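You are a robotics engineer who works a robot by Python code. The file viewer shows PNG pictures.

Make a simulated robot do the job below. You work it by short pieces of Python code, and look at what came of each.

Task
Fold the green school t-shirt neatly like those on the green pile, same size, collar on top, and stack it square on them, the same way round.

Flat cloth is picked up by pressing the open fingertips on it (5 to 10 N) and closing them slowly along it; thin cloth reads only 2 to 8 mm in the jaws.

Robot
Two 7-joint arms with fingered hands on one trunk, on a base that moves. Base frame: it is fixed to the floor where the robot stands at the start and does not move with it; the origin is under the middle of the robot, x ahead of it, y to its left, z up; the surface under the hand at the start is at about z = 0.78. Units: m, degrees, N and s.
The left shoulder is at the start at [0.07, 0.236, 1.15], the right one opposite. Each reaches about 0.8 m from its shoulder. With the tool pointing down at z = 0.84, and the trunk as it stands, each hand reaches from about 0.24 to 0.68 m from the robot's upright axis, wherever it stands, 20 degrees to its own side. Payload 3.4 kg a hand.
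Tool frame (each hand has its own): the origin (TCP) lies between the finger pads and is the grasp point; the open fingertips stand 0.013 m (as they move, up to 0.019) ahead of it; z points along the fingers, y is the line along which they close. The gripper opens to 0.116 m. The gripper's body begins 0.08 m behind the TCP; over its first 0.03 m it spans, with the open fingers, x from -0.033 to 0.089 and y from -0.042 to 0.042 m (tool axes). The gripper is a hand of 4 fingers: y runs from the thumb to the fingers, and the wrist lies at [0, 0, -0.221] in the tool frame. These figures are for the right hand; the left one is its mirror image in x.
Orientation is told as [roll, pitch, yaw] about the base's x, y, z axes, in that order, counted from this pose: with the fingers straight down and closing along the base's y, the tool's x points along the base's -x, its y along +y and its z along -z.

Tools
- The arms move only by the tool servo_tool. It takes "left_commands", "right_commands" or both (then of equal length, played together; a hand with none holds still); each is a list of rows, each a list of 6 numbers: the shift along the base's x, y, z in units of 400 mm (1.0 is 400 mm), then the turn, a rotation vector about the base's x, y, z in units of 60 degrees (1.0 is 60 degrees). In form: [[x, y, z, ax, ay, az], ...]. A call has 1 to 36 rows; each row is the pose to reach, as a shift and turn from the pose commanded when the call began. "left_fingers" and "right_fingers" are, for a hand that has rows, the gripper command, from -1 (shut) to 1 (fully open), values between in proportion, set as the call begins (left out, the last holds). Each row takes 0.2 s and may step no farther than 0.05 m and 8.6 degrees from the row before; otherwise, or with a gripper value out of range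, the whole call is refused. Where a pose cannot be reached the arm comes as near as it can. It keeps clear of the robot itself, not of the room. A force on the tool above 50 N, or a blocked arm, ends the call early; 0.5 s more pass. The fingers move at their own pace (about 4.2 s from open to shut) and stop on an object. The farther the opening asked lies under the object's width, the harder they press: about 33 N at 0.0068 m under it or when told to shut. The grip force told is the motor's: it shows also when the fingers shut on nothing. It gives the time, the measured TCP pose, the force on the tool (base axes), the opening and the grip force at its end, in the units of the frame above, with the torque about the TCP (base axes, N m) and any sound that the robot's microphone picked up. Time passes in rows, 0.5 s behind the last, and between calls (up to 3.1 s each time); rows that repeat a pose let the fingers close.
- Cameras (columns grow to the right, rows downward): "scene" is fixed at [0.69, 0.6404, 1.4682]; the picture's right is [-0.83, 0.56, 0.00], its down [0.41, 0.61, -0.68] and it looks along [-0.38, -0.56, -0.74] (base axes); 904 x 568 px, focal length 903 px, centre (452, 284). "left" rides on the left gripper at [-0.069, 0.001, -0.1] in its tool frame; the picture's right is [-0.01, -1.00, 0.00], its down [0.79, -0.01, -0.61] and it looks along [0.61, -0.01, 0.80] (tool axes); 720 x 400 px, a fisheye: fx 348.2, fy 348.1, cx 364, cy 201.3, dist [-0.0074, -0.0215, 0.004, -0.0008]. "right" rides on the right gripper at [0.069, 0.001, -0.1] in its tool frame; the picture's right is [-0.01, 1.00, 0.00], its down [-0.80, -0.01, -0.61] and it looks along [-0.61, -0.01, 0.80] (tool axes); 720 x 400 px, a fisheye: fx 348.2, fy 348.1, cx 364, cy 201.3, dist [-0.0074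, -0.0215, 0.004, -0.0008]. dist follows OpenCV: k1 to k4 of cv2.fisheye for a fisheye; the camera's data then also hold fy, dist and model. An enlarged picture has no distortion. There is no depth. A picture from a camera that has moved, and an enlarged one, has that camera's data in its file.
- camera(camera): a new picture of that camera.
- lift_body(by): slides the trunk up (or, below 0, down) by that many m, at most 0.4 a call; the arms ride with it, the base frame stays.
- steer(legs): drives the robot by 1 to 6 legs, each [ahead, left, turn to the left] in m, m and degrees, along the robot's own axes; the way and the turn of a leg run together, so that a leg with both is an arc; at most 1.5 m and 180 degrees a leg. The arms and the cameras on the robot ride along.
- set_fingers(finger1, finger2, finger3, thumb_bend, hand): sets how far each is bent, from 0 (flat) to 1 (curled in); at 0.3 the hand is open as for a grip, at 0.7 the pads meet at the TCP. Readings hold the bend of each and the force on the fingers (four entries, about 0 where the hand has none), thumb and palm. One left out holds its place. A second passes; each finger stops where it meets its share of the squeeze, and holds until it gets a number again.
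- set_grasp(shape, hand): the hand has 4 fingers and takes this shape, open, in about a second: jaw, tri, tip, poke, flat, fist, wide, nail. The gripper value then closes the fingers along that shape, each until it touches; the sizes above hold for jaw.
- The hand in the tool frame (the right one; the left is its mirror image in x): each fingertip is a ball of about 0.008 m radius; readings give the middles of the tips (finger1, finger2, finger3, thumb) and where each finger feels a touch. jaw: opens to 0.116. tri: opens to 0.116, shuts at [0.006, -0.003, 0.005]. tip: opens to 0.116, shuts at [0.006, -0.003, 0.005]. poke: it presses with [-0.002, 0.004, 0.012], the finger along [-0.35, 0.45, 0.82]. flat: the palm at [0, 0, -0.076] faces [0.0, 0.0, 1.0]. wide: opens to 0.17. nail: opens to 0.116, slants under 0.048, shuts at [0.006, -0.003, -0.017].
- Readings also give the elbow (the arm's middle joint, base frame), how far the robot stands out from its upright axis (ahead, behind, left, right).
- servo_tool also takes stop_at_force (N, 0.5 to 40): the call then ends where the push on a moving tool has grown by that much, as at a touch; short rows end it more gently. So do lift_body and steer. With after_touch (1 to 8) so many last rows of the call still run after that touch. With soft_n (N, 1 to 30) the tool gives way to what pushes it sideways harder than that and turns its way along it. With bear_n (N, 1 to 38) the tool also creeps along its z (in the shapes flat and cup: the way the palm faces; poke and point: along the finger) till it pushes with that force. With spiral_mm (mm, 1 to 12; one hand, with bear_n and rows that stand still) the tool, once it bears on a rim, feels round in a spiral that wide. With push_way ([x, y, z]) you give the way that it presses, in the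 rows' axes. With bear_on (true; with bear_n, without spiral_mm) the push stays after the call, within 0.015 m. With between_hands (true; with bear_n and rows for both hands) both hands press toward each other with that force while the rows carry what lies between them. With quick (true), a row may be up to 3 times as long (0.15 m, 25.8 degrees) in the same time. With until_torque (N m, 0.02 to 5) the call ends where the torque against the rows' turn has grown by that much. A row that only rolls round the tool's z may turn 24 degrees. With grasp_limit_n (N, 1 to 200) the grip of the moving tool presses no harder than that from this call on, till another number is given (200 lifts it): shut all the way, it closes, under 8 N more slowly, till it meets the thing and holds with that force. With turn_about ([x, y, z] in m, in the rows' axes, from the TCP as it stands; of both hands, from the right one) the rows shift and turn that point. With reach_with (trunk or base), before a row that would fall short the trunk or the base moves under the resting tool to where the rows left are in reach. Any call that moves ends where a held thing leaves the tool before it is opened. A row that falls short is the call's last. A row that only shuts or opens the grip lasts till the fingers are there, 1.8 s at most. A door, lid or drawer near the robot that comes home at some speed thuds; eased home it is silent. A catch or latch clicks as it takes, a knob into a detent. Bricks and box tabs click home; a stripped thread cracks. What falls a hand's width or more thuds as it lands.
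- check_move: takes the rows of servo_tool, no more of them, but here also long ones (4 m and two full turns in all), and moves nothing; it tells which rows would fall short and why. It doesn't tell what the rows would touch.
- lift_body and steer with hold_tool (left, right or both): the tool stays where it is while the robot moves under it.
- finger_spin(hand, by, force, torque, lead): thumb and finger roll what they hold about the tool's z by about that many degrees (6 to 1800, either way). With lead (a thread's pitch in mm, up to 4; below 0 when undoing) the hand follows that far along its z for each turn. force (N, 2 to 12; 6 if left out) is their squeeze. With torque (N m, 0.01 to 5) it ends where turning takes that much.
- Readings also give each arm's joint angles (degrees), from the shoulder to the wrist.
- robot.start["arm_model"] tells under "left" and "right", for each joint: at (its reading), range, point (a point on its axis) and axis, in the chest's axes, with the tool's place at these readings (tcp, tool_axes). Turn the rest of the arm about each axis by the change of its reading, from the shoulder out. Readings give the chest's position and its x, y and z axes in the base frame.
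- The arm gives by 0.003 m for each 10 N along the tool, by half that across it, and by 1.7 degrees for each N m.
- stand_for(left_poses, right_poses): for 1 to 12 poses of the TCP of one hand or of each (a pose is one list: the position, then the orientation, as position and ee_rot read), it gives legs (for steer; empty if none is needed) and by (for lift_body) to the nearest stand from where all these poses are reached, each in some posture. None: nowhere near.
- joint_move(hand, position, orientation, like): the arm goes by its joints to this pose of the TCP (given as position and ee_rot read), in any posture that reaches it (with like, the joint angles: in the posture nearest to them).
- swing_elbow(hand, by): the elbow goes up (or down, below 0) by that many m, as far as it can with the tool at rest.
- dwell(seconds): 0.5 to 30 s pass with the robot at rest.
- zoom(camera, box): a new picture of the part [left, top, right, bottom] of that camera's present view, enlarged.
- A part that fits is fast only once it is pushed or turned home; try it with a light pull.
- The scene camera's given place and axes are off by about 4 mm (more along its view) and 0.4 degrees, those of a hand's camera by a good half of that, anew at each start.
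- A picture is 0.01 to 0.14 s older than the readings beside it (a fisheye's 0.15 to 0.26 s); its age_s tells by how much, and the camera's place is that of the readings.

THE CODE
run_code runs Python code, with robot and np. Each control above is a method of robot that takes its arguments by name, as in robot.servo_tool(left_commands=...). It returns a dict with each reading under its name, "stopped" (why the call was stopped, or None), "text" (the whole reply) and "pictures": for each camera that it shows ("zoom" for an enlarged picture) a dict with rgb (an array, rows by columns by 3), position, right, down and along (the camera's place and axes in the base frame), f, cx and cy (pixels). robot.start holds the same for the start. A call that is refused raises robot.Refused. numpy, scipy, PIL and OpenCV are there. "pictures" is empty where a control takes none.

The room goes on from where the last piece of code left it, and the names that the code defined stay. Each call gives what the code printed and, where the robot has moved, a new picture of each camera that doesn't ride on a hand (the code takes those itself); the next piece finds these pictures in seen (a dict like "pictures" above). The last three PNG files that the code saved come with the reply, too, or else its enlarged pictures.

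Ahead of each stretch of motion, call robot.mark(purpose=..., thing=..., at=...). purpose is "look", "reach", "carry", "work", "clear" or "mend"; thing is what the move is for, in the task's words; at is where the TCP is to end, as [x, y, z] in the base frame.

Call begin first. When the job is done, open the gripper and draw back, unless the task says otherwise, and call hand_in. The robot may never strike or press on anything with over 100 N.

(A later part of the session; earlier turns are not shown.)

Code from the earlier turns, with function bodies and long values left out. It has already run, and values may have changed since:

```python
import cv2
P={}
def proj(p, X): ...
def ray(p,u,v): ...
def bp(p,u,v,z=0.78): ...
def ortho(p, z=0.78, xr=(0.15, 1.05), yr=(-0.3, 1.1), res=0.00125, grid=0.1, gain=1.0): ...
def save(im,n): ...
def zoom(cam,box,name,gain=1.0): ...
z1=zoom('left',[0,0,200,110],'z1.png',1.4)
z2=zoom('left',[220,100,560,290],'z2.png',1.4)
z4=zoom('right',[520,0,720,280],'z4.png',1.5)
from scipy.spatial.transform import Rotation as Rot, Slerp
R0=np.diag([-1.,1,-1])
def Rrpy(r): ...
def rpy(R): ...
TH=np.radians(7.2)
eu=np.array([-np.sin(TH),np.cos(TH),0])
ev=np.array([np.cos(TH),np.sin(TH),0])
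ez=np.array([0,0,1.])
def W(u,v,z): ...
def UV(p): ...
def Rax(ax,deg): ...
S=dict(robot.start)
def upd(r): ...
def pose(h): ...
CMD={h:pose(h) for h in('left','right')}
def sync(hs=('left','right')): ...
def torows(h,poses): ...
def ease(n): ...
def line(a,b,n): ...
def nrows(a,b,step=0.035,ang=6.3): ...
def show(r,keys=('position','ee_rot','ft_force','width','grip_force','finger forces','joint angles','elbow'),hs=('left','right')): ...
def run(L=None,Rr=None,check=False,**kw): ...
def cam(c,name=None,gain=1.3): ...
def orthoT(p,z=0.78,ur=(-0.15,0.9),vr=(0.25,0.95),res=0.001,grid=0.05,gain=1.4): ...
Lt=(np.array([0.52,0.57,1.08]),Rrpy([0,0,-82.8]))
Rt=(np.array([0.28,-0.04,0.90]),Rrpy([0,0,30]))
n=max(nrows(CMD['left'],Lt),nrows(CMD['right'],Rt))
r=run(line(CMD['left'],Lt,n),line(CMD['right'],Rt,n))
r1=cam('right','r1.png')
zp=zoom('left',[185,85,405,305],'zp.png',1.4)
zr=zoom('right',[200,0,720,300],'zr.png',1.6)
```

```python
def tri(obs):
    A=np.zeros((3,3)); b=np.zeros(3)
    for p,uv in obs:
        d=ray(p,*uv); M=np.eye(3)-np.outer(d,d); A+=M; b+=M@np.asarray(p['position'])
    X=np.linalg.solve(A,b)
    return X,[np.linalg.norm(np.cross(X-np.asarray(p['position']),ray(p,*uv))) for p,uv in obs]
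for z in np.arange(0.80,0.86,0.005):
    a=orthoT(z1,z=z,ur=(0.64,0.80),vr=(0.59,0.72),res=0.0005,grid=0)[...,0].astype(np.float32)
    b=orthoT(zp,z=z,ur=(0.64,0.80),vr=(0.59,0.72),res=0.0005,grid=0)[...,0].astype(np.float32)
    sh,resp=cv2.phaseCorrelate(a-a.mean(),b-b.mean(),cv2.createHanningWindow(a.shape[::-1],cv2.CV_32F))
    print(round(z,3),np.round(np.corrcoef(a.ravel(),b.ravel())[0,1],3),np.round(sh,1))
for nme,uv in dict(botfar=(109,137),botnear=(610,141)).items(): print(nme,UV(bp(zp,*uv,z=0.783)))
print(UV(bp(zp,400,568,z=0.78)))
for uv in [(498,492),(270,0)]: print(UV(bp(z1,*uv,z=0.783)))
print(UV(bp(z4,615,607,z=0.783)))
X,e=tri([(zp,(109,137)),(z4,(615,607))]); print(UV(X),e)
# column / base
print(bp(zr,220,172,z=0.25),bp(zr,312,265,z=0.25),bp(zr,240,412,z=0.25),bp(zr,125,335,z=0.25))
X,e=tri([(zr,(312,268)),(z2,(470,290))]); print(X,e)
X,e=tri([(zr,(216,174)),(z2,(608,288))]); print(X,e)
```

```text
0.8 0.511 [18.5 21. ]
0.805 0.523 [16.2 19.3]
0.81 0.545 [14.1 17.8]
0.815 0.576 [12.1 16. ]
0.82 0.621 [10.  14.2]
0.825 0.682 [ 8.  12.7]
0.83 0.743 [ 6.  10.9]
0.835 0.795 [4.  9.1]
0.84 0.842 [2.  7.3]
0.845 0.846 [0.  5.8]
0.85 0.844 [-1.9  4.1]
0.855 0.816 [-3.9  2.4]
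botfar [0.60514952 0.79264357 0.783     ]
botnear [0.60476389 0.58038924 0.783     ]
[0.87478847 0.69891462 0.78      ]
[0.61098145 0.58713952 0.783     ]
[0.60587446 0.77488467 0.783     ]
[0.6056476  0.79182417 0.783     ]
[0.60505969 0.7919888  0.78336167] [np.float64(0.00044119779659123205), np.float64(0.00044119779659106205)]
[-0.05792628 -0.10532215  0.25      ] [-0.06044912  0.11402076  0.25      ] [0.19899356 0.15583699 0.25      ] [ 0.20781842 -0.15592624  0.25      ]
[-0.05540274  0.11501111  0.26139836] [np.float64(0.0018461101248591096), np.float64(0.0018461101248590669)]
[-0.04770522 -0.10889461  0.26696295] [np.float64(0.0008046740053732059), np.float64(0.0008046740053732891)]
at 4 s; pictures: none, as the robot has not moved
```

```python
save(orthoT(zp,z=0.847,ur=(0.55,0.9),vr=(0.5,0.85),res=0.0005,grid=0.025),'a.png')
zs=zoom('left',[190,100,290,200],'zs.png',1.6)
zs2=zoom('left',[310,100,400,190],'zs2.png',1.6)
AM=robot.start['arm_model']
def fk(h,q):
    m=AM[h]; T=np.eye(4); pts=[]
    for i in range(7):
        a=np.array(m['axis'][i]); p=np.array(m['point'][i])
        pts.append((T@np.r_[p,1])[:3])
        Ri=Rax(a,q[i]-m['at'][i]); Ti=np.eye(4); Ti[:3,:3]=Ri; Ti[:3,3]=p-Ri@p
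        T=T@Ti
    return (T@np.r_[m['tcp'],1])[:3],T[:3,:3]@np.array(m['tool_axes']).T,pts
C=np.array(S['chest position']); CA=np.array(S['chest axes']).T
print(CA)
for h in('left','right'):
    p,Q,pts=fk(h,S[h+'_joint angles']); print(C+CA@p,rpy(CA@Q),C+CA@pts[3],S[h+'_position'])
    print(np.linalg.norm(pts[3]-pts[1]),np.linalg.norm(pts[5]-pts[3]))
print(r['text'])
```

```text
[[ 1.      0.      0.0028]
 [ 0.      1.      0.0013]
 [-0.0028 -0.0013  1.    ]]
[0.5173942  0.56880422 1.0822904 ] [  0.24280782  -0.16909358 -82.70903585] [0.26553425 0.41284008 1.2296636 ] [0.5204, 0.5706, 1.08]
0.2750038786852055 0.30481633244647083
[ 0.27719097 -0.04205711  0.90086184] [-0.04599991 -0.25874029 29.81932156] [ 0.32331564 -0.34295839  1.14253482] [0.2791, -0.0407, 0.9001]
0.27503400440174813 0.30486114723231644
time_s: 4.4
left_position: [0.5204, 0.5706, 1.08]
left_ee_rot: [0.1, -0.2, -82.7]
left_ft_force: [-0.2, -0.5, 0.1]
left_moment: [0.09, -0.03, 0.01]
left_width: 0.1159
left_grip_force: 0.1
left_shape: jaw
left_bend: [0.3, 0.3, 0.3, 0.3]
left_finger forces: [0.0, 0.0, 0.0, 0.1, 0.0, 0.0]
left_fingertips: [[-0.0192, 0.0664, 0.0058], [0.0183, 0.0658, 0.0049], [0.0198, -0.0665, 0.0049], [-0.0194, -0.0664, 0.0049]]
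left_joint angles: [115.7, 45.3, -119.8, 21.5, 106.9, -102.4, -19.3]
left_elbow: [0.266, 0.413, 1.23]
right_position: [0.2791, -0.0407, 0.9001]
right_ee_rot: [0.0, 0.0, 29.9]
right_ft_force: [0.5, 0.1, 0.3]
right_moment: [-0.02, 0.08, 0.01]
right_width: 0.1159
right_grip_force: 0.1
right_shape: jaw
right_bend: [0.3, 0.3, 0.3, 0.3]
right_finger forces: [0.1, 0.1, 0.1, 0.0, 0.0, 0.1]
right_fingertips: [[0.0198, 0.0654, 0.0044], [-0.0183, 0.0658, 0.0055], [-0.0198, -0.0658, 0.0049], [0.0188, -0.0665, 0.0047]]
right_joint angles: [88.6, 28.8, -95.1, 132.9, 84.9, -86.6, -15.5]
right_elbow: [0.323, -0.343, 1.143]
left joints allow a turn about the tool's z of: [150.0, -200.0]
right joints allow a turn about the tool's z of: [190.0, -150.0]
trunk travel left (down, up): [-0.657, 0.283]
robot x, y, heading: [-0.0016, 0.0037, 0.1]
stands out: [0.6, 0.26, 0.62, 0.4]
chest position: [0.0032, 0.0015, 1.1513]
chest axes: [[1.0, 0.0, -0.0028], [0.0, 1.0, -0.0013], [0.0028, 0.0013, 1.0]]
at 4 s; pictures: a.png, zs.png, zs2.png
```

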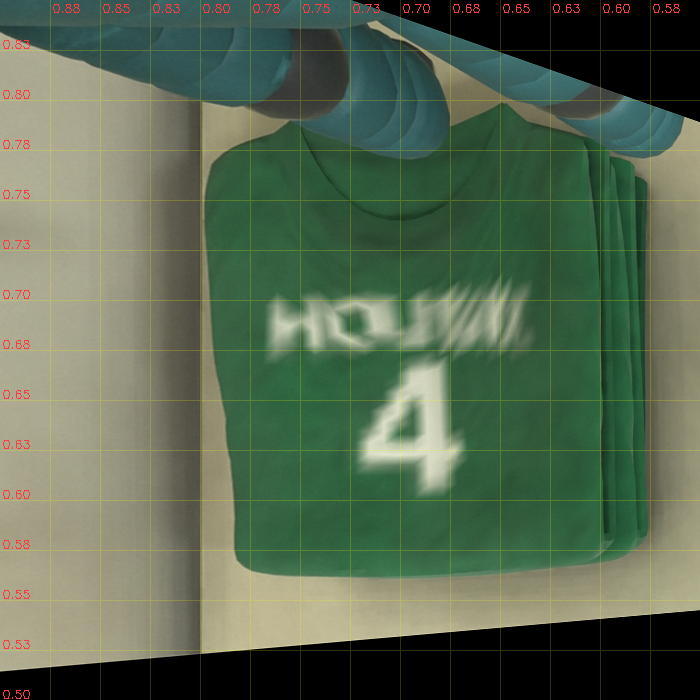

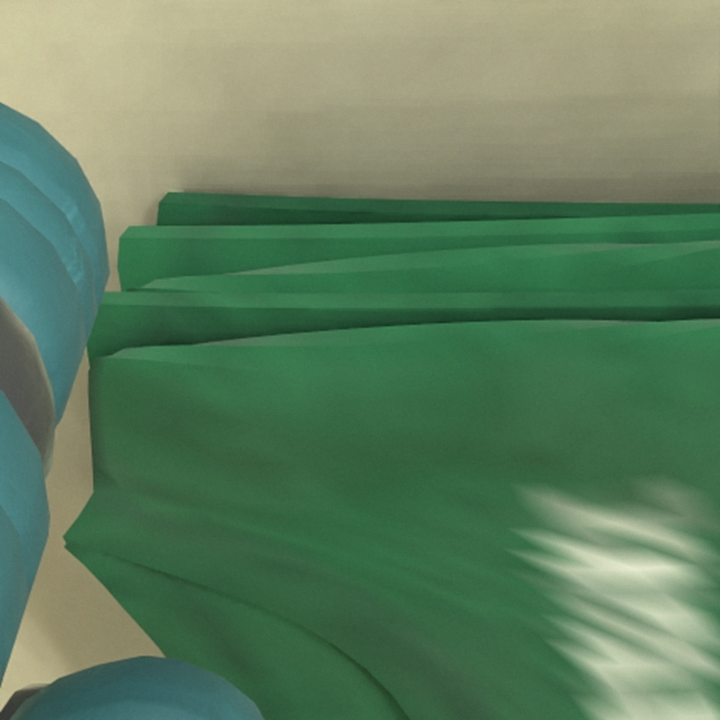

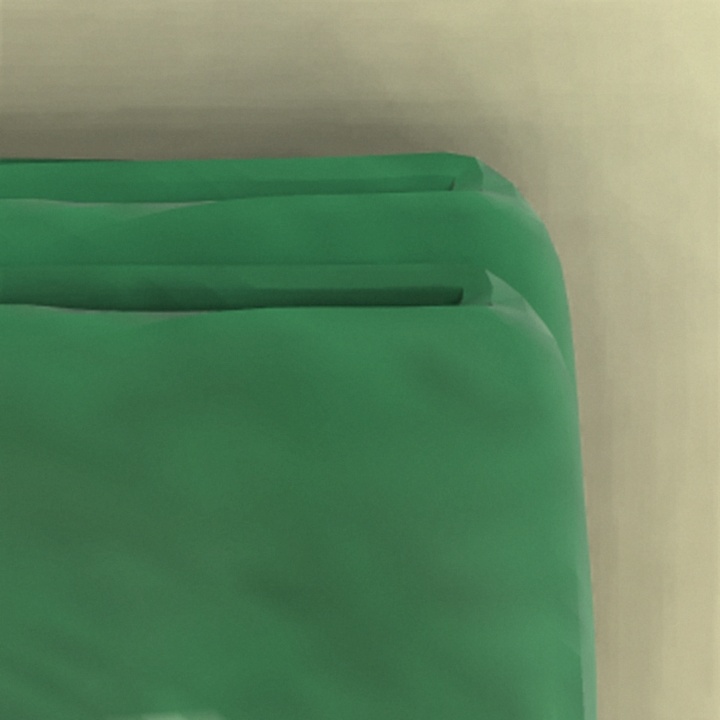

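```python
za=zoom('scene',[280,225,430,320],'za.png',1.7)
zb=zoom('right',[300,215,400,315],'zb.png',2.0)
from scipy.optimize import least_squares
def chestT(u,v,head,z):
    return W(u,v,z),Rax([0,0,1],7.2+head)
def ik(h,p,Q,stand,q0=None,marg=6):
    c,A=chestT(*stand); pl=A.T@(p-c); Ql=A.T@Q
    rg=np.array(AM[h]['range']); lo=rg[:,0]+marg; hi=rg[:,1]-marg
    q0=np.clip(np.array(S[h+'_joint angles'] if q0 is None else q0,float),lo+.1,hi-.1)
    def f(q):
        pp,QQ,_=fk(h,q); return np.r_[(pp-pl)*1000,Rot.from_matrix(QQ@Ql.T).as_rotvec(degrees=True)*3,(q-q0)*0.01]
    s=least_squares(f,q0,bounds=(lo,hi),max_nfev=80)
    e=f(s.x); pts=fk(h,s.x)[2]
    return s.x,np.linalg.norm(e[:3]),np.linalg.norm(e[3:6])/3,UV(c+A@pts[3])
def Qv(yaw,lean=0):  # lean>0: hand body leans to +v
    return Rax(eu,lean)@Rrpy([0,0,7.2+yaw])
print(Qv(0,30)[:,2])
seqL=[(0.315,0.375,0.79,0),(0.315,0.5,0.92,20),(0.315,0.65,0.81,40),(0.32,0.83,0.79,0),(0.32,0.7,0.92,-20),(0.32,0.55,0.81,-45)]
seqR=[(-0.022,0.45,0.79,0),(-0.022,0.5,0.85,20),(-0.022,0.57,0.81,40),(-0.022,0.75,0.79,0),(-0.022,0.7,0.85,-20),(-0.022,0.63,0.81,-45)]
for st in [(0.15,0.16,0,1.15),(0.15,0.20,0,1.15),(0.15,0.20,0,1.25)]:
    print(st)
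    for h,seq,yw in(('left',seqL,-90),('right',seqR,90)):
        q=None
        for u,v,z,le in seq:
            q,ep,er,el=ik(h,W(u,v,z),Qv(yw,le),st,q); print(h,(u,v,z,le),q.round(0),round(ep,1),round(er,1),el.round(2))
```

```text
[-0.49605735 -0.06266662 -0.8660254 ]
(0.15, 0.16, 0, 1.15)
left (0.315, 0.375, 0.79, 0) [ 104.   36. -141.  138.   73.  -55.  100.] 21.2 8.1 [0.53 0.46 1.19]
left (0.315, 0.5, 0.92, 20) [ 112.   46. -119.  116.  117.  -82.   60.] 0.0 0.0 [0.56 0.42 1.22]
left (0.315, 0.65, 0.81, 40) [  76.   -1. -114.   11.  119. -108.   12.] 6.2 2.5 [0.35 0.49 1.07]
left (0.32, 0.83, 0.79, 0) [  78.   -0. -105.   11.  102.  -68.   12.] 17.1 6.9 [0.36 0.49 1.09]
left (0.32, 0.7, 0.92, -20) [  96.   45. -101.  103.   75.  -72.   62.] 0.0 0.0 [0.56 0.44 1.17]
left (0.32, 0.55, 0.81, -45) [  89.   47. -137.  138.    5.  -78.  119.] 4.9 0.6 [0.57 0.43 1.13]
right (-0.022, 0.45, 0.79, 0) [  88.   55. -120.  136.   65.  -69.  -95.] 0.0 0.0 [-0.3   0.4   1.13]
right (-0.022, 0.5, 0.85, 20) [  90.   49. -107.  113.  102.  -84. -118.] 0.0 0.0 [-0.28  0.43  1.14]
right (-0.022, 0.57, 0.81, 40) [  78.   26. -104.   65.  113. -100. -142.] 0.0 0.0 [-0.18  0.48  1.09]
right (-0.022, 0.75, 0.79, 0) [  82.   19. -106.   51.   96.  -71. -148.] 0.0 0.0 [-0.15  0.49  1.11]
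right (-0.022, 0.7, 0.85, -20) [  89.   43. -105.  101.   68.  -65. -116.] 0.0 0.0 [-0.25  0.44  1.14]
right (-0.022, 0.63, 0.81, -45) [  73.   54. -111.  126.   12.  -69.  -82.] 0.0 0.0 [-0.29  0.4   1.09]
(0.15, 0.2, 0, 1.15)
left (0.315, 0.375, 0.79, 0) [ 102.   28. -141.  138.   75.  -55.  107.] 33.1 12.7 [0.5  0.52 1.18]
left (0.315, 0.5, 0.92, 20) [ 115.   50. -121.  125.  116.  -80.   65.] 0.0 0.0 [0.58 0.45 1.22]
left (0.315, 0.65, 0.81, 40) [  82.   13. -117.   44.  124. -101.   26.] 0.0 0.0 [0.42 0.53 1.1 ]
left (0.32, 0.83, 0.79, 0) [  78.   -1. -111.   11.  109.  -74.   12.] 1.5 0.6 [0.35 0.53 1.08]
left (0.32, 0.7, 0.92, -20) [  98.   50. -104.  114.   74.  -73.   68.] 0.0 0.0 [0.58 0.46 1.17]
left (0.32, 0.55, 0.81, -45) [  85.   37. -141.  138.    3.  -90.  128.] 22.6 4.5 [0.53 0.49 1.11]
right (-0.022, 0.45, 0.79, 0) [ 103.   45. -138.  138.   70.  -59.  -86.] 10.3 3.9 [-0.27  0.47  1.18]
right (-0.022, 0.5, 0.85, 20) [ 104.   48. -124.  122.  106.  -73. -115.] 0.0 0.0 [-0.28  0.46  1.18]
right (-0.022, 0.57, 0.81, 40) [  87.   30. -118.   79.  122.  -90. -139.] 0.0 0.0 [-0.2   0.52  1.13]
right (-0.022, 0.75, 0.79, 0) [  91.   25. -119.   70.  102.  -64. -139.] 0.0 0.0 [-0.18  0.52  1.14]
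right (-0.022, 0.7, 0.85, -20) [ 100.   45. -119.  111.   69.  -60. -106.] 0.0 0.0 [-0.26  0.48  1.17]
right (-0.022, 0.63, 0.81, -45) [  83.   52. -126.  133.    8.  -72.  -71.] 0.0 0.0 [-0.29  0.45  1.11]
(0.15, 0.2, 0, 1.25)
left (0.315, 0.375, 0.79, 0) [  54.   55. -120.  136.   29.  -71.   99.] 0.0 0.0 [0.59 0.4  1.13]
left (0.315, 0.5, 0.92, 20) [ 70.  52. -92. 120.  89. -88.  67.] 0.0 0.0 [0.58 0.44 1.19]
left (0.315, 0.65, 0.81, 40) [  63.   -1.  -88.   11.   90. -100.   12.] 6.0 2.5 [0.35 0.51 1.13]
left (0.32, 0.83, 0.79, 0) [ 64.  -0. -75.  11.  69. -62.  12.] 15.5 5.8 [0.36 0.52 1.14]
left (0.32, 0.7, 0.92, -20) [  78.   -7. -116.    8.  109.  -89.   16.] 77.0 33.1 [0.33 0.53 1.18]
left (0.32, 0.55, 0.81, -45) [  58.   48. -127.  125.  -15.  -77.  118.] 0.0 0.0 [0.57 0.43 1.13]
right (-0.022, 0.45, 0.79, 0) [  81.   44. -137.  127.   47.  -56.  -80.] 0.0 0.0 [-0.26  0.47  1.2 ]
right (-0.022, 0.5, 0.85, 20) [  84.   45. -120.  112.   92.  -68. -116.] 0.0 0.0 [-0.26  0.47  1.21]
right (-0.022, 0.57, 0.81, 40) [  70.   24. -111.   62.  112.  -88. -145.] 0.0 0.0 [-0.17  0.51  1.15]
right (-0.022, 0.75, 0.79, 0) [  74.   19. -112.   53.   94.  -59. -144.] 0.0 0.0 [-0.15  0.52  1.17]
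right (-0.022, 0.7, 0.85, -20) [  78.   43. -110.  101.   53.  -58. -106.] 0.0 0.0 [-0.25  0.48  1.19]
right (-0.022, 0.63, 0.81, -45) [  59.   48. -116.  116.   -6.  -67.  -71.] 0.0 0.0 [-0.27  0.43  1.13]
at 4 s; pictures: za.png, zb.png
```

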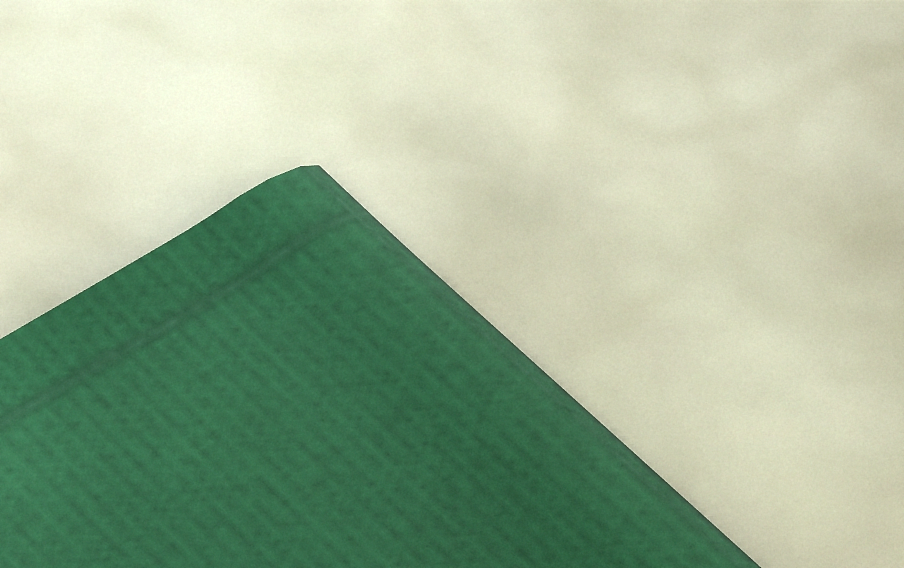

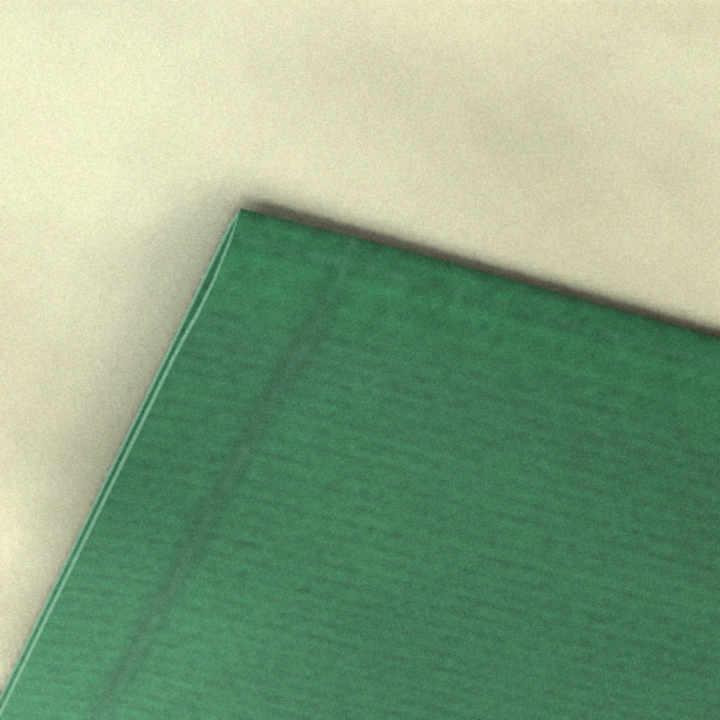

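```python
seqL=[(0.318,0.366,0.792,0),(0.318,0.39,0.86,5),(0.318,0.5,0.90,18),(0.318,0.625,0.81,32),(0.318,0.69,0.83,25)]
seqR=[(-0.02,0.45,0.792,0),(-0.02,0.5,0.83,18),(-0.02,0.55,0.81,32),(-0.02,0.6,0.83,25)]
for st in [(0.14,0.13,0,1.15),(0.14,0.15,0,1.2),(0.12,0.16,0,1.2)]:
    print(st)
    for h,seq,yw in(('left',seqL,-90),('right',seqR,90)):
        q=[90,45,-110,110,80,-80,70 if h=='left' else -100]
        for u,v,z,le in seq:
            q,ep,er,el=ik(h,W(u,v,z),Qv(yw,le),st,q,marg=3); print(h,(u,v,z,le),q.round(0),round(ep,1),round(er,1),el.round(2))
print(robot.stand_for(left_poses=[list(W(u,v,z))+list(rpy(Qv(-90,le))) for u,v,z,le in seqL],right_poses=[list(W(u,v,z))+list(rpy(Qv(90,le))) for u,v,z,le in seqR])['text'])
print(UV(bp(zb,241,210,z=0.783)), UV(bp(za,318,165,z=0.783)))
X,e=tri([(zb,(241,210)),(z4,(148,340))]); print(UV(X),e)
X,e=tri([(zb,(241,210)),(za,(318,165))]); print(UV(X),e)
for nme,uv in dict(tip=(357,248),sl1=(509,144),armpit=(487,83),sh=(211,68)).items(): print(nme,UV(bp(z2,*uv,z=0.783)))
for nme,uv in dict(hemn=(148,340),hemf=(162,644),armpit=(534,267),sl1=(553,190),neckn=(675,420),neckf=(578,531),tipf=(387,664)).items(): print(nme,UV(bp(z4,*uv,z=0.783)))
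```

```text
(0.14, 0.13, 0, 1.15)
left (0.318, 0.366, 0.792, 0) [ 108.   44. -144.  141.   68.  -55.   97.] 10.8 3.9 [0.55 0.4  1.19]
left (0.318, 0.39, 0.86, 5) [ 127.   45. -144.  141.   96.  -56.   79.] 6.7 2.8 [0.56 0.38 1.25]
left (0.318, 0.5, 0.9, 18) [ 119.   41. -131.  110.  120.  -74.   52.] 0.0 0.0 [0.54 0.4  1.24]
left (0.318, 0.625, 0.81, 32) [  84.    9. -125.   33.  129.  -97.   19.] 0.0 0.0 [0.39 0.47 1.11]
left (0.318, 0.69, 0.83, 25) [  81.   -0. -117.   11.  119.  -98.   10.] 8.4 3.5 [0.35 0.47 1.1 ]
right (-0.02, 0.45, 0.792, 0) [  85.   52. -114.  130.   69.  -71.  -98.] 0.0 0.0 [-0.3   0.38  1.12]
right (-0.02, 0.5, 0.83, 18) [  85.   44. -104.  106.   98.  -83. -120.] 0.0 0.0 [-0.27  0.41  1.12]
right (-0.02, 0.55, 0.81, 32) [  79.   29. -101.   72.  108.  -95. -138.] 0.0 0.0 [-0.2   0.44  1.1 ]
right (-0.02, 0.6, 0.83, 25) [  82.   25. -100.   65.  105.  -94. -141.] 0.0 0.0 [-0.19  0.45  1.11]
(0.14, 0.15, 0, 1.2)
left (0.318, 0.366, 0.792, 0) [  77.   57. -128.  141.   45.  -68.   96.] 1.4 0.4 [0.59 0.38 1.15]
left (0.318, 0.39, 0.86, 5) [ 113.   46. -143.  141.   79.  -56.   89.] 6.1 2.4 [0.56 0.41 1.26]
left (0.318, 0.5, 0.9, 18) [ 108.   44. -128.  113.  110.  -71.   57.] 0.0 0.0 [0.55 0.42 1.25]
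left (0.318, 0.625, 0.81, 32) [  78.   11. -120.   36.  122.  -92.   21.] 0.0 0.0 [0.4  0.48 1.13]
left (0.318, 0.69, 0.83, 25) [  76.    0. -112.   11.  114.  -94.   10.] 5.5 2.4 [0.35 0.48 1.12]
right (-0.02, 0.45, 0.792, 0) [  78.   50. -118.  127.   59.  -67.  -94.] 0.0 0.0 [-0.29  0.41  1.15]
right (-0.02, 0.5, 0.83, 18) [  79.   44. -106.  106.   92.  -78. -119.] 0.0 0.0 [-0.27  0.43  1.15]
right (-0.02, 0.55, 0.81, 32) [  73.   29. -102.   72.  104.  -90. -138.] 0.0 0.0 [-0.2   0.46  1.12]
right (-0.02, 0.6, 0.83, 25) [  77.   26. -101.   68.  102.  -89. -140.] 0.0 0.0 [-0.19  0.47  1.14]
(0.12, 0.16, 0, 1.2)
left (0.318, 0.366, 0.792, 0) [  91.   53. -144.  141.   47.  -59.   99.] 7.2 2.0 [0.56 0.4  1.18]
left (0.318, 0.39, 0.86, 5) [ 111.   53. -144.  141.   79.  -59.   83.] 11.2 4.5 [0.56 0.4  1.25]
left (0.318, 0.5, 0.9, 18) [ 110.   48. -130.  116.  108.  -72.   56.] 0.0 0.0 [0.54 0.42 1.25]
left (0.318, 0.625, 0.81, 32) [  80.   17. -121.   45.  122.  -89.   22.] 0.0 0.0 [0.41 0.49 1.14]
left (0.318, 0.69, 0.83, 25) [  75.    2. -115.   11.  116.  -95.    9.] 1.3 0.6 [0.34 0.49 1.12]
right (-0.02, 0.45, 0.792, 0) [  77.   46. -118.  128.   59.  -68.  -90.] 0.0 0.0 [-0.3   0.43  1.14]
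right (-0.02, 0.5, 0.83, 18) [  78.   41. -105.  107.   91.  -78. -115.] 0.0 0.0 [-0.28  0.44  1.15]
right (-0.02, 0.55, 0.81, 32) [  72.   27. -101.   74.  104.  -89. -134.] 0.0 0.0 [-0.22  0.47  1.12]
right (-0.02, 0.6, 0.83, 25) [  76.   25. -100.   70.  101.  -89. -136.] 0.0 0.0 [-0.21  0.48  1.13]
legs: [[0.15, 0.3, 0.0]]
by: 0.0
[-0.04658904  0.41637354  0.783     ] [-0.0414991   0.41812385  0.783     ]
[-0.04592933  0.41681532  0.78252073] [np.float64(0.0005326080729853823), np.float64(0.0005326080729854002)]
[-0.04506001  0.41743615  0.78057517] [np.float64(0.0014003537509986968), np.float64(0.0014003537509987033)]
tip [0.32845119 0.32000788 0.783     ]
sl1 [0.22906002 0.38073361 0.783     ]
armpit [0.24515637 0.41892573 0.783     ]
sh [0.40716578 0.44629653 0.783     ]
hemn [-0.04544722  0.41677793  0.783     ]
hemf [-0.04644309  0.77871553  0.783     ]
armpit [0.2454982  0.41594743 0.783     ]
sl1 [0.2323124  0.37938732 0.783     ]
neckn [0.45259732 0.54191154 0.783     ]
neckf [0.45502474 0.65498286 0.783     ]
tipf [0.33349611 0.87903634 0.783     ]
at 4 s; pictures: scene
```

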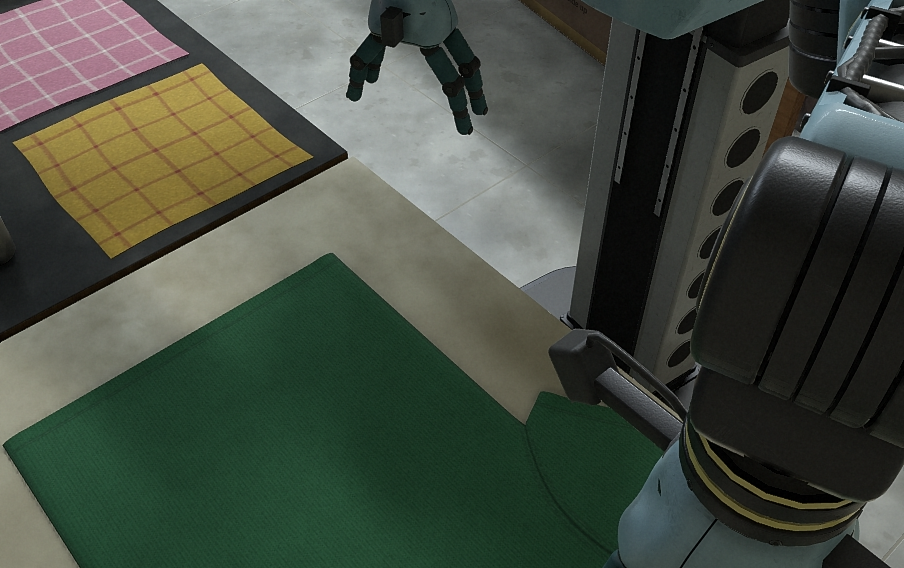

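```python
seqL=[(0.317,0.37,0.85,0),(0.317,0.37,0.792,0),(0.317,0.41,0.86,6),(0.317,0.5,0.89,15),(0.317,0.622,0.81,25),(0.317,0.67,0.83,18)]
for st in [(0.19,0.125,0,1.15),(0.17,0.12,0,1.15),(0.22,0.14,0,1.15),(0.19,0.135,0,1.18)]:
    print(st)
    for h,seq,yw in(('left',seqL,-90),('right',seqR[:1],90)):
        q=[90,45,-110,110,80,-80,70 if h=='left' else -100]
        for u,v,z,le in seq:
            q,ep,er,el=ik(h,W(u,v,z),Qv(yw,le),st,q,marg=4); print(h,(u,v,z,le),q.round(0),round(ep,1),round(er,1),el.round(2))
```

```text
(0.19, 0.125, 0, 1.15)
left (0.317, 0.37, 0.85, 0) [ 121.   28. -136.  140.   92.  -52.   99.] 11.9 5.0 [0.53 0.42 1.26]
left (0.317, 0.37, 0.792, 0) [ 112.   25. -143.  140.   69.  -47.  114.] 1.7 0.6 [0.52 0.44 1.23]
left (0.317, 0.41, 0.86, 6) [ 119.   37. -133.  135.   97.  -57.   86.] 0.0 0.0 [0.57 0.4  1.25]
left (0.317, 0.5, 0.89, 15) [ 112.   34. -124.  109.  116.  -72.   61.] 0.0 0.0 [0.56 0.42 1.23]
left (0.317, 0.622, 0.81, 25) [  87.   10. -120.   47.  123.  -88.   30.] 0.0 0.0 [0.45 0.46 1.12]
left (0.317, 0.67, 0.83, 18) [  88.    5. -120.   35.  122.  -88.   25.] 0.0 0.0 [0.42 0.47 1.13]
right (-0.02, 0.45, 0.792, 0) [  87.   63. -116.  131.   69.  -70. -108.] 0.0 0.0 [-0.28  0.34  1.13]
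(0.17, 0.12, 0, 1.15)
left (0.317, 0.37, 0.85, 0) [ 126.   28. -143.  140.   96.  -47.   92.] 13.8 5.7 [0.52 0.4  1.28]
left (0.317, 0.37, 0.792, 0) [ 110.   33. -143.  140.   69.  -51.  106.] 3.6 1.3 [0.54 0.42 1.21]
left (0.317, 0.41, 0.86, 6) [ 118.   43. -133.  136.   95.  -60.   82.] 0.0 0.0 [0.58 0.39 1.23]
left (0.317, 0.5, 0.89, 15) [ 112.   38. -124.  109.  115.  -73.   58.] 0.0 0.0 [0.55 0.41 1.22]
left (0.317, 0.622, 0.81, 25) [  87.   12. -120.   46.  122.  -89.   28.] 0.0 0.0 [0.44 0.46 1.12]
left (0.317, 0.67, 0.83, 18) [  87.    6. -119.   33.  121.  -89.   22.] 0.0 0.0 [0.41 0.46 1.12]
right (-0.02, 0.45, 0.792, 0) [  86.   58. -115.  129.   70.  -70. -105.] 0.0 0.0 [-0.29  0.35  1.13]
(0.22, 0.14, 0, 1.15)
left (0.317, 0.37, 0.85, 0) [ 117.   21. -130.  140.   90.  -54.  108.] 10.0 4.1 [0.53 0.45 1.26]
left (0.317, 0.37, 0.792, 0) [ 107.   20. -137.  140.   68.  -52.  120.] 0.0 0.0 [0.53 0.46 1.21]
left (0.317, 0.41, 0.86, 6) [ 113.   32. -126.  135.   95.  -60.   94.] 0.0 0.0 [0.58 0.44 1.23]
left (0.317, 0.5, 0.89, 15) [ 108.   32. -118.  110.  114.  -73.   67.] 0.0 0.0 [0.58 0.44 1.21]
left (0.317, 0.622, 0.81, 25) [  86.   10. -116.   51.  120.  -87.   36.] 0.0 0.0 [0.48 0.48 1.12]
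left (0.317, 0.67, 0.83, 18) [  88.    5. -115.   41.  118.  -87.   32.] 0.0 0.0 [0.45 0.48 1.13]
right (-0.02, 0.45, 0.792, 0) [  87.   71. -118.  134.   67.  -69. -113.] 0.0 0.0 [-0.27  0.32  1.13]
(0.19, 0.135, 0, 1.18)
left (0.317, 0.37, 0.85, 0) [ 115.   26. -138.  140.   81.  -51.  106.] 10.6 4.2 [0.53 0.44 1.27]
left (0.317, 0.37, 0.792, 0) [ 103.   26. -143.  138.   59.  -51.  118.] 0.0 0.0 [0.53 0.45 1.22]
left (0.317, 0.41, 0.86, 6) [ 112.   37. -133.  135.   89.  -57.   91.] 0.0 0.0 [0.57 0.42 1.25]
left (0.317, 0.5, 0.89, 15) [ 107.   35. -123.  110.  111.  -70.   63.] 0.0 0.0 [0.56 0.43 1.23]
left (0.317, 0.622, 0.81, 25) [  83.   11. -118.   47.  119.  -86.   31.] 0.0 0.0 [0.45 0.47 1.14]
left (0.317, 0.67, 0.83, 18) [  84.    7. -117.   37.  118.  -85.   27.] 0.0 0.0 [0.43 0.47 1.14]
right (-0.02, 0.45, 0.792, 0) [  83.   61. -119.  129.   64.  -66. -106.] 0.0 0.0 [-0.28  0.35  1.15]
at 4 s; pictures: none, as the robot has not moved
```

```python
def leg(u,v,head=0):
    x,y,h0=S['robot x, y, heading']; t=W(u,v,0); dh=7.2+head-h0
    d=Rax([0,0,1],-(h0+dh/2))@(t-np.array([x,y,0]))
    a=np.radians(dh)/2; k=a/np.sin(a) if abs(a)>1e-6 else 1
    return [float(d[0]*k),float(d[1]*k),float(dh)]
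lg=leg(0.17,0.11); print(lg)
robot.mark(purpose='reach',thing='green t-shirt, near sleeve and hem corner',at=W(0.317,0.37,0.80).tolist())
r=upd(robot.steer(legs=[lg],hold_tool='left')); show(r); sync()
print(UV(np.r_[S['robot x, y, heading'][:2],0]))
```

```text
[0.10068821924175061, 0.17280113318950252, 7.1000000000000005]
t 9.1 stopped None base [0.0885, 0.1828, 7.3] chest [0.0916, 0.1815, 1.1503] out [0.55, 0.26, 0.53, 0.4]
left uvz [0.5043 0.5843 1.0804] {'position': [0.5165, 0.5736, 1.0804], 'ee_rot': [0.2, 0.0, -82.3], 'ft_force': [-0.2, 0.1, 0.0], 'width': 0.1159, 'grip_force': 0.1, 'finger forces': [0.0, 0.1, 0.0, 0.0, 0.0, 0.1], 'joint angles': [133.9, 58.9, -120.3, 92.8, 111.4, -97.4, 29.6], 'elbow': [0.226, 0.659, 1.253]}
right uvz [0.1272 0.3896 0.9008] {'position': [0.3706, 0.175, 0.9008], 'ee_rot': [0.0, 0.0, 37.3], 'ft_force': [0.5, -0.1, 0.2], 'width': 0.1159, 'grip_force': 0.1, 'finger forces': [0.0, 0.1, 0.1, 0.1, 0.1, 0.0], 'joint angles': [88.7, 28.8, -94.9, 133.0, 85.3, -86.7, -15.5], 'elbow': [0.454, -0.118, 1.142]}
[0.17026658 0.11071307 0.        ]
at 9 s; pictures: scene
```

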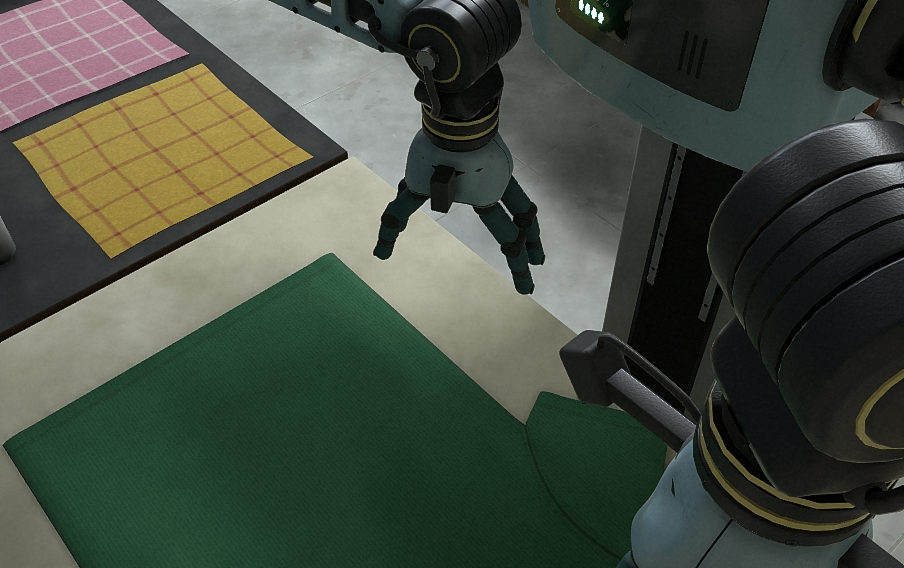

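```python
zh=zoom('scene',[300,90,620,300],'zh.png',1.6)
print(proj(P['scene'],np.array([CMD['right'][0]+CMD['right'][1]@np.array(a) for a in [(0.069,0,-0.1),(-0.069,0,-0.1),(0,0,0)]])))
def wcmd(w): return float(np.clip(2*w/0.116-1,-1,1))
W0=0.042
gL=(0.317,0.369); gR=(-0.019,0.451)
Lh=(W(*gL,0.812),Qv(-90)); Rh=(W(*gR,0.812),Qv(90))
def bez(pts,Qa,Qb,n,rot_end=1.0):
    pts=np.array(pts); sl=Slerp([0,1],Rot.from_matrix([Qa,Qb]))
    def B(t):
        p=pts.copy()
        while len(p)>1: p=p[:-1]*(1-t)+p[1:]*t
        return p[0]
    ts=np.linspace(0,1,300); ps=np.array([B(t) for t in ts]); s=np.r_[0,np.cumsum(np.linalg.norm(np.diff(ps,axis=0),axis=1))]; s/=s[-1]
    return [(B(np.interp(e,s,ts)),sl(min(1,e/rot_end)).as_matrix()) for e in ease(n)]
n=15
L=bez([CMD['left'][0],W(0.33,0.41,0.88),Lh[0]],CMD['left'][1],Lh[1],n)
Rr=bez([CMD['right'][0],W(-0.019,0.451,0.89),Rh[0]],CMD['right'][1],Rh[1],n)
run(L,Rr,check=True)
```

```text
[[484.40678766 109.6830098 ]
 [429.75882881 214.66497625]
 [458.12152117 246.74759658]]
every row is in reach
left fingertips at the last pose, as now bent (base frame): [[0.394, 0.349, 0.808], [0.389, 0.387, 0.808], [0.258, 0.37, 0.808], [0.263, 0.332, 0.808]]
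right fingertips at the last pose, as now bent (base frame): [[0.387, 0.011, 0.807], [0.382, 0.048, 0.807], [0.513, 0.065, 0.807], [0.518, 0.027, 0.807]]
at 9 s; pictures: scene, zh.png
```

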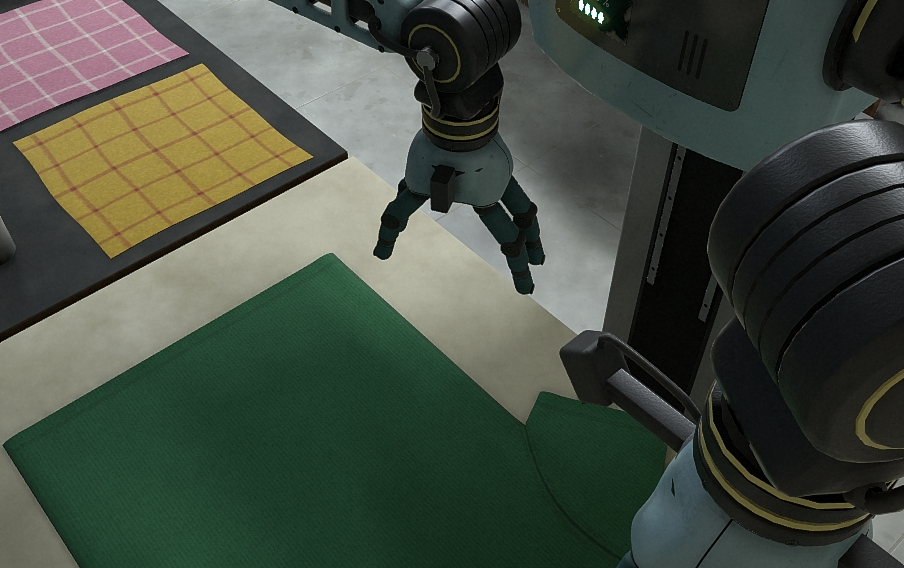

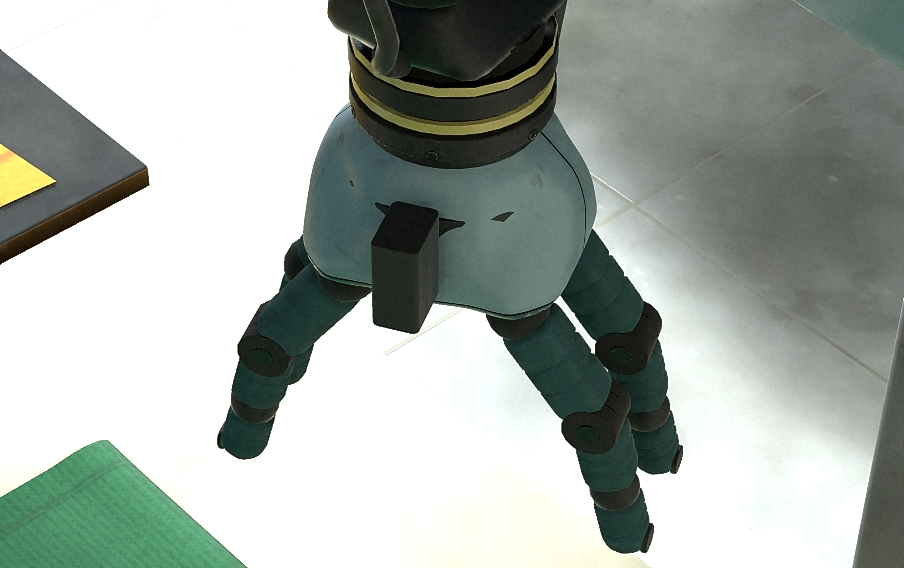

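```python
robot.mark(purpose='reach',thing='green t-shirt, near sleeve and hem corner',at=Lh[0].tolist())
r=run(L,Rr,left_fingers=wcmd(W0),right_fingers=wcmd(W0)); show(r,keys=('ee_rot','ft_force','width','fingertips','joint angles','elbow'))
l2=cam('left','l2.png',1.6); r2=cam('right','r2.png',1.6)
```

```text
t 13.4 stopped None base [0.0884, 0.1828, 7.3] chest [0.0918, 0.1801, 1.1514] out [0.4, 0.26, 0.5, 0.52]
left uvz [0.3155 0.3696 0.8126] {'ee_rot': [0.0, 0.0, -82.7], 'ft_force': [-0.4, -0.4, 0.5], 'width': 0.0416, 'fingertips': [[-0.0194, 0.0289, 0.0048], [0.019, 0.0291, 0.005], [0.0194, -0.0282, 0.0053], [-0.0192, -0.0294, 0.005]], 'joint angles': [98.8, 47.5, -128.3, 143.3, 67.0, -66.7, 98.4], 'elbow': [0.304, 0.634, 1.165]}
right uvz [-0.019   0.4519  0.8124] {'ee_rot': [0.0, -0.3, 97.2], 'ft_force': [0.5, -0.2, 0.6], 'width': 0.0412, 'fingertips': [[0.0187, 0.0286, 0.0053], [-0.0186, 0.0286, 0.0051], [-0.018, -0.0291, 0.0049], [0.0195, -0.0293, 0.0052]], 'joint angles': [82.3, 60.1, -106.6, 130.2, 71.5, -74.7, -106.6], 'elbow': [0.375, -0.246, 1.122]}
at 13 s; pictures: scene, l2.png, r2.png
```

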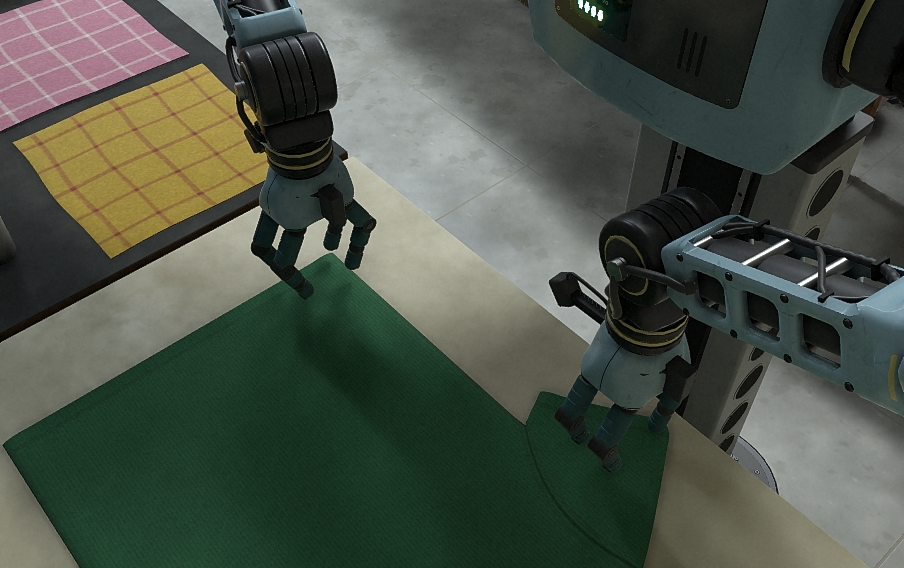

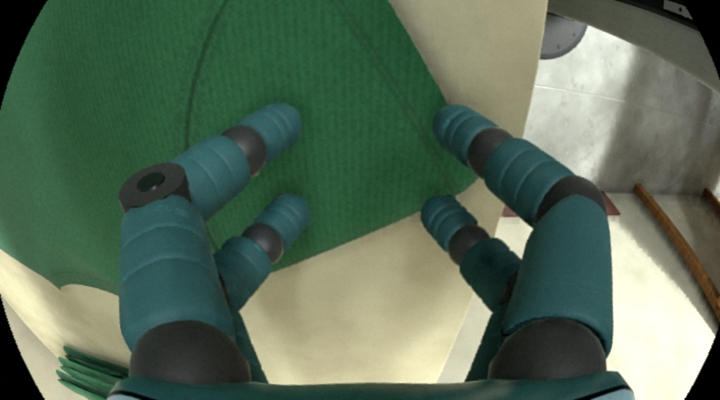

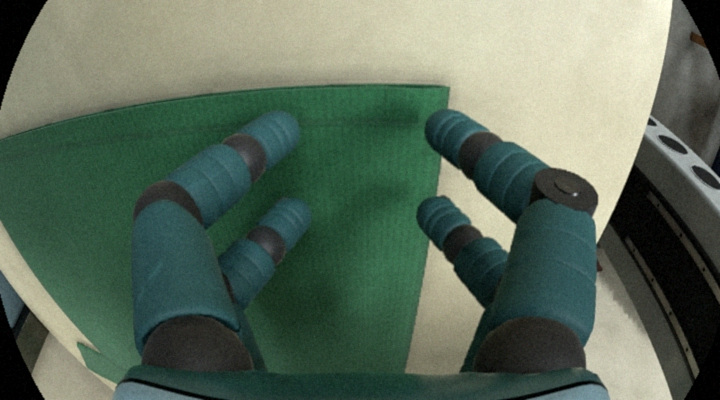

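```python
def tipsW(h):
    p,Q=pose(h); return np.array([p+Q@np.array(t) for t in S[h+'_fingertips']])
def mark(im,pts,ur,vr,res,col=(255,0,0),rad=0.008):
    for q in pts: cv2.circle(im,(int((ur[1]-q[0])/res),int((vr[1]-q[1])/res)),max(2,int(rad/res)),col,1)
    return im
ur=(0.22,0.42);vr=(0.28,0.48)
a=mark(orthoT(l2,z=0.784,ur=ur,vr=vr,res=0.0004,grid=0.02,gain=1.6),[UV(t) for t in tipsW('left')],ur,vr,0.0004)
ur=(-0.1,0.1);vr=(0.36,0.56)
b=mark(orthoT(r2,z=0.784,ur=ur,vr=vr,res=0.0004,grid=0.02,gain=1.6),[UV(t) for t in tipsW('right')],ur,vr,0.0004)
save(np.hstack([a[:500,:500],b[:500,:500]]),'a.png')
```

```text
at 13 s; pictures: a.png
```

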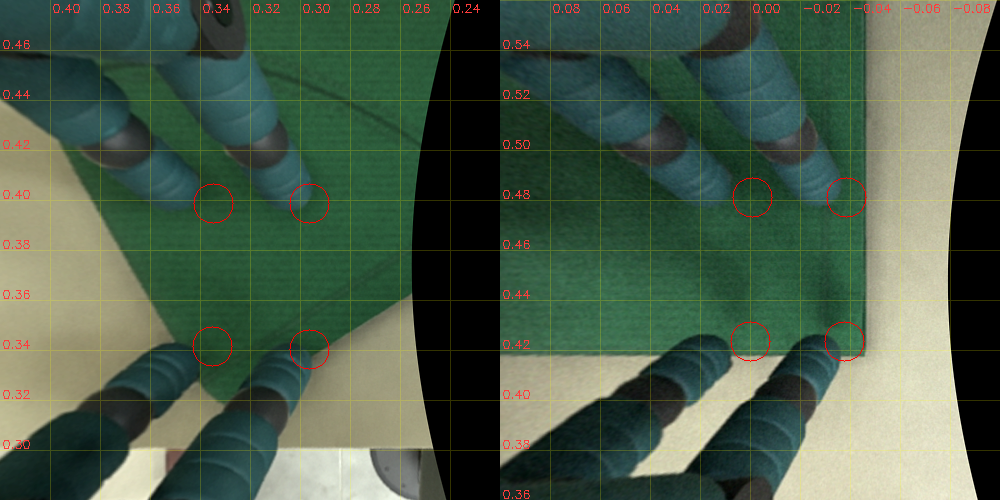

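```python
robot.mark(purpose='reach',thing='green t-shirt, near sleeve and hem corner',at=W(0.319,0.369,0.794).tolist())
L=[(W(0.319,0.369,z),Qv(-90)) for z in (0.807,0.804,0.804,0.804,0.804,0.804)]
Rr=[(W(-0.019,0.450,z),Qv(90)) for z in (0.807,0.804,0.804,0.804,0.804,0.804)]
r=run(L,Rr,bear_n=7); print(r['text'])
```

```text
time_s: 15.0
left_position: [0.3261, 0.3612, 0.7953]
left_ee_rot: [0.0, -0.1, -82.7]
left_ft_force: [0.9, 0.1, 5.1]
left_mean force: [0.14, -0.34, 1.23]
left_moment: [0.0, 0.07, 0.0]
left_width: 0.0414
left_grip_force: 0.1
left_shape: jaw
left_bend: [0.56, 0.56, 0.56, 0.56]
left_finger forces: [0.0, 0.0, 0.1, 0.0, 0.1, 0.0]
left_fingertips: [[-0.0194, 0.0289, 0.0048], [0.019, 0.0291, 0.005], [0.0194, -0.0282, 0.0053], [-0.0192, -0.0294, 0.005]]
left_joint angles: [96.1, 47.0, -129.8, 141.5, 63.3, -65.4, 98.9]
left_elbow: [0.306, 0.633, 1.155]
right_position: [0.4493, 0.038, 0.7953]
right_ee_rot: [-0.2, -0.3, 97.2]
right_ft_force: [0.3, -1.0, 6.4]
right_mean force: [0.52, 0.22, 1.95]
right_moment: [-0.01, -0.02, 0.0]
right_width: 0.0412
right_grip_force: 0.0
right_shape: jaw
right_bend: [0.56, 0.56, 0.56, 0.55]
right_finger forces: [0.0, 0.1, 0.0, 0.1, 0.1, 0.0]
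right_fingertips: [[0.0187, 0.0286, 0.0053], [-0.0186, 0.0286, 0.0051], [-0.018, -0.0291, 0.0049], [0.0195, -0.0293, 0.0052]]
right_joint angles: [80.1, 59.1, -107.8, 128.8, 68.7, -72.8, -106.1]
right_elbow: [0.376, -0.243, 1.115]
left joints allow a turn about the tool's z of: [280.0, -80.0]
right joints allow a turn about the tool's z of: [280.0, -70.0]
trunk travel left (down, up): [-0.657, 0.283]
robot x, y, heading: [0.0884, 0.1828, 7.3]
stands out: [0.4, 0.26, 0.49, 0.52]
chest position: [0.091, 0.1802, 1.1516]
chest axes: [[0.9916, 0.1293, -0.0014], [-0.1293, 0.9916, 0.0], [0.0014, 0.0002, 1.0]]
at 15 s; pictures: scene
```

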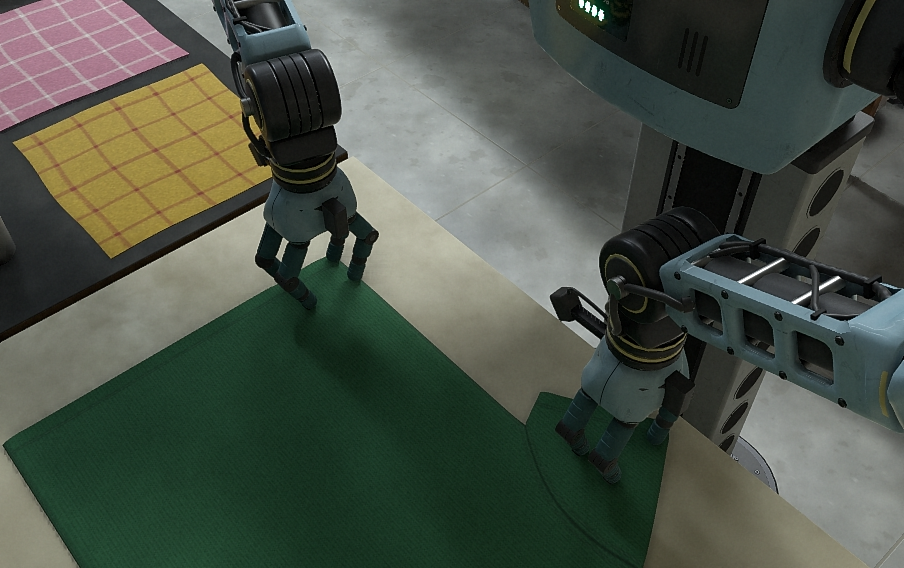

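```python
def shiftrows(h,d,n,hold):
    p,Q=CMD[h]; return [(p+d*min(1,(i+1)/n),Q) for i in range(n+hold)]
robot.mark(purpose='work',thing='green t-shirt, pinch the near side',at=W(0.319,0.386,0.795).tolist())
r=run(shiftrows('left',0.017*ev,6,4),shiftrows('right',0.017*ev,6,4),bear_n=7,left_fingers=-1,right_fingers=-1)
show(r,keys=('ee_rot','ft_force','width','grip_force','finger forces','fingertips'))
l3=cam('left','l3.png',1.6); r3=cam('right','r3.png',1.6)
```

```text
t 17.4 stopped None base [0.0884, 0.1828, 7.3] chest [0.0909, 0.18, 1.1513] out [0.41, 0.26, 0.49, 0.52]
left uvz [0.3176 0.3864 0.796 ] {'ee_rot': [0.0, 0.1, -82.7], 'ft_force': [-0.3, -0.3, 6.5], 'width': 0.0, 'grip_force': 32.9, 'finger forces': [0.0, 0.1, 0.0, 0.0, 0.1, 0.0], 'fingertips': [[-0.0193, 0.0088, 0.0054], [0.0185, 0.0096, 0.0068], [0.019, -0.0077, 0.0045], [-0.0191, -0.0071, 0.0046]]}
right uvz [-0.0183  0.468   0.7962] {'ee_rot': [0.0, -0.4, 97.2], 'ft_force': [-0.1, -0.2, 5.6], 'width': 0.0, 'grip_force': 33.3, 'finger forces': [0.0, 0.0, 0.0, 0.0, 0.1, 0.0], 'fingertips': [[0.0187, 0.0074, 0.0055], [-0.0191, 0.0072, 0.0066], [-0.0191, -0.0087, 0.0061], [0.0197, -0.0095, 0.0041]]}
at 18 s; pictures: scene, l3.png, r3.png
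```

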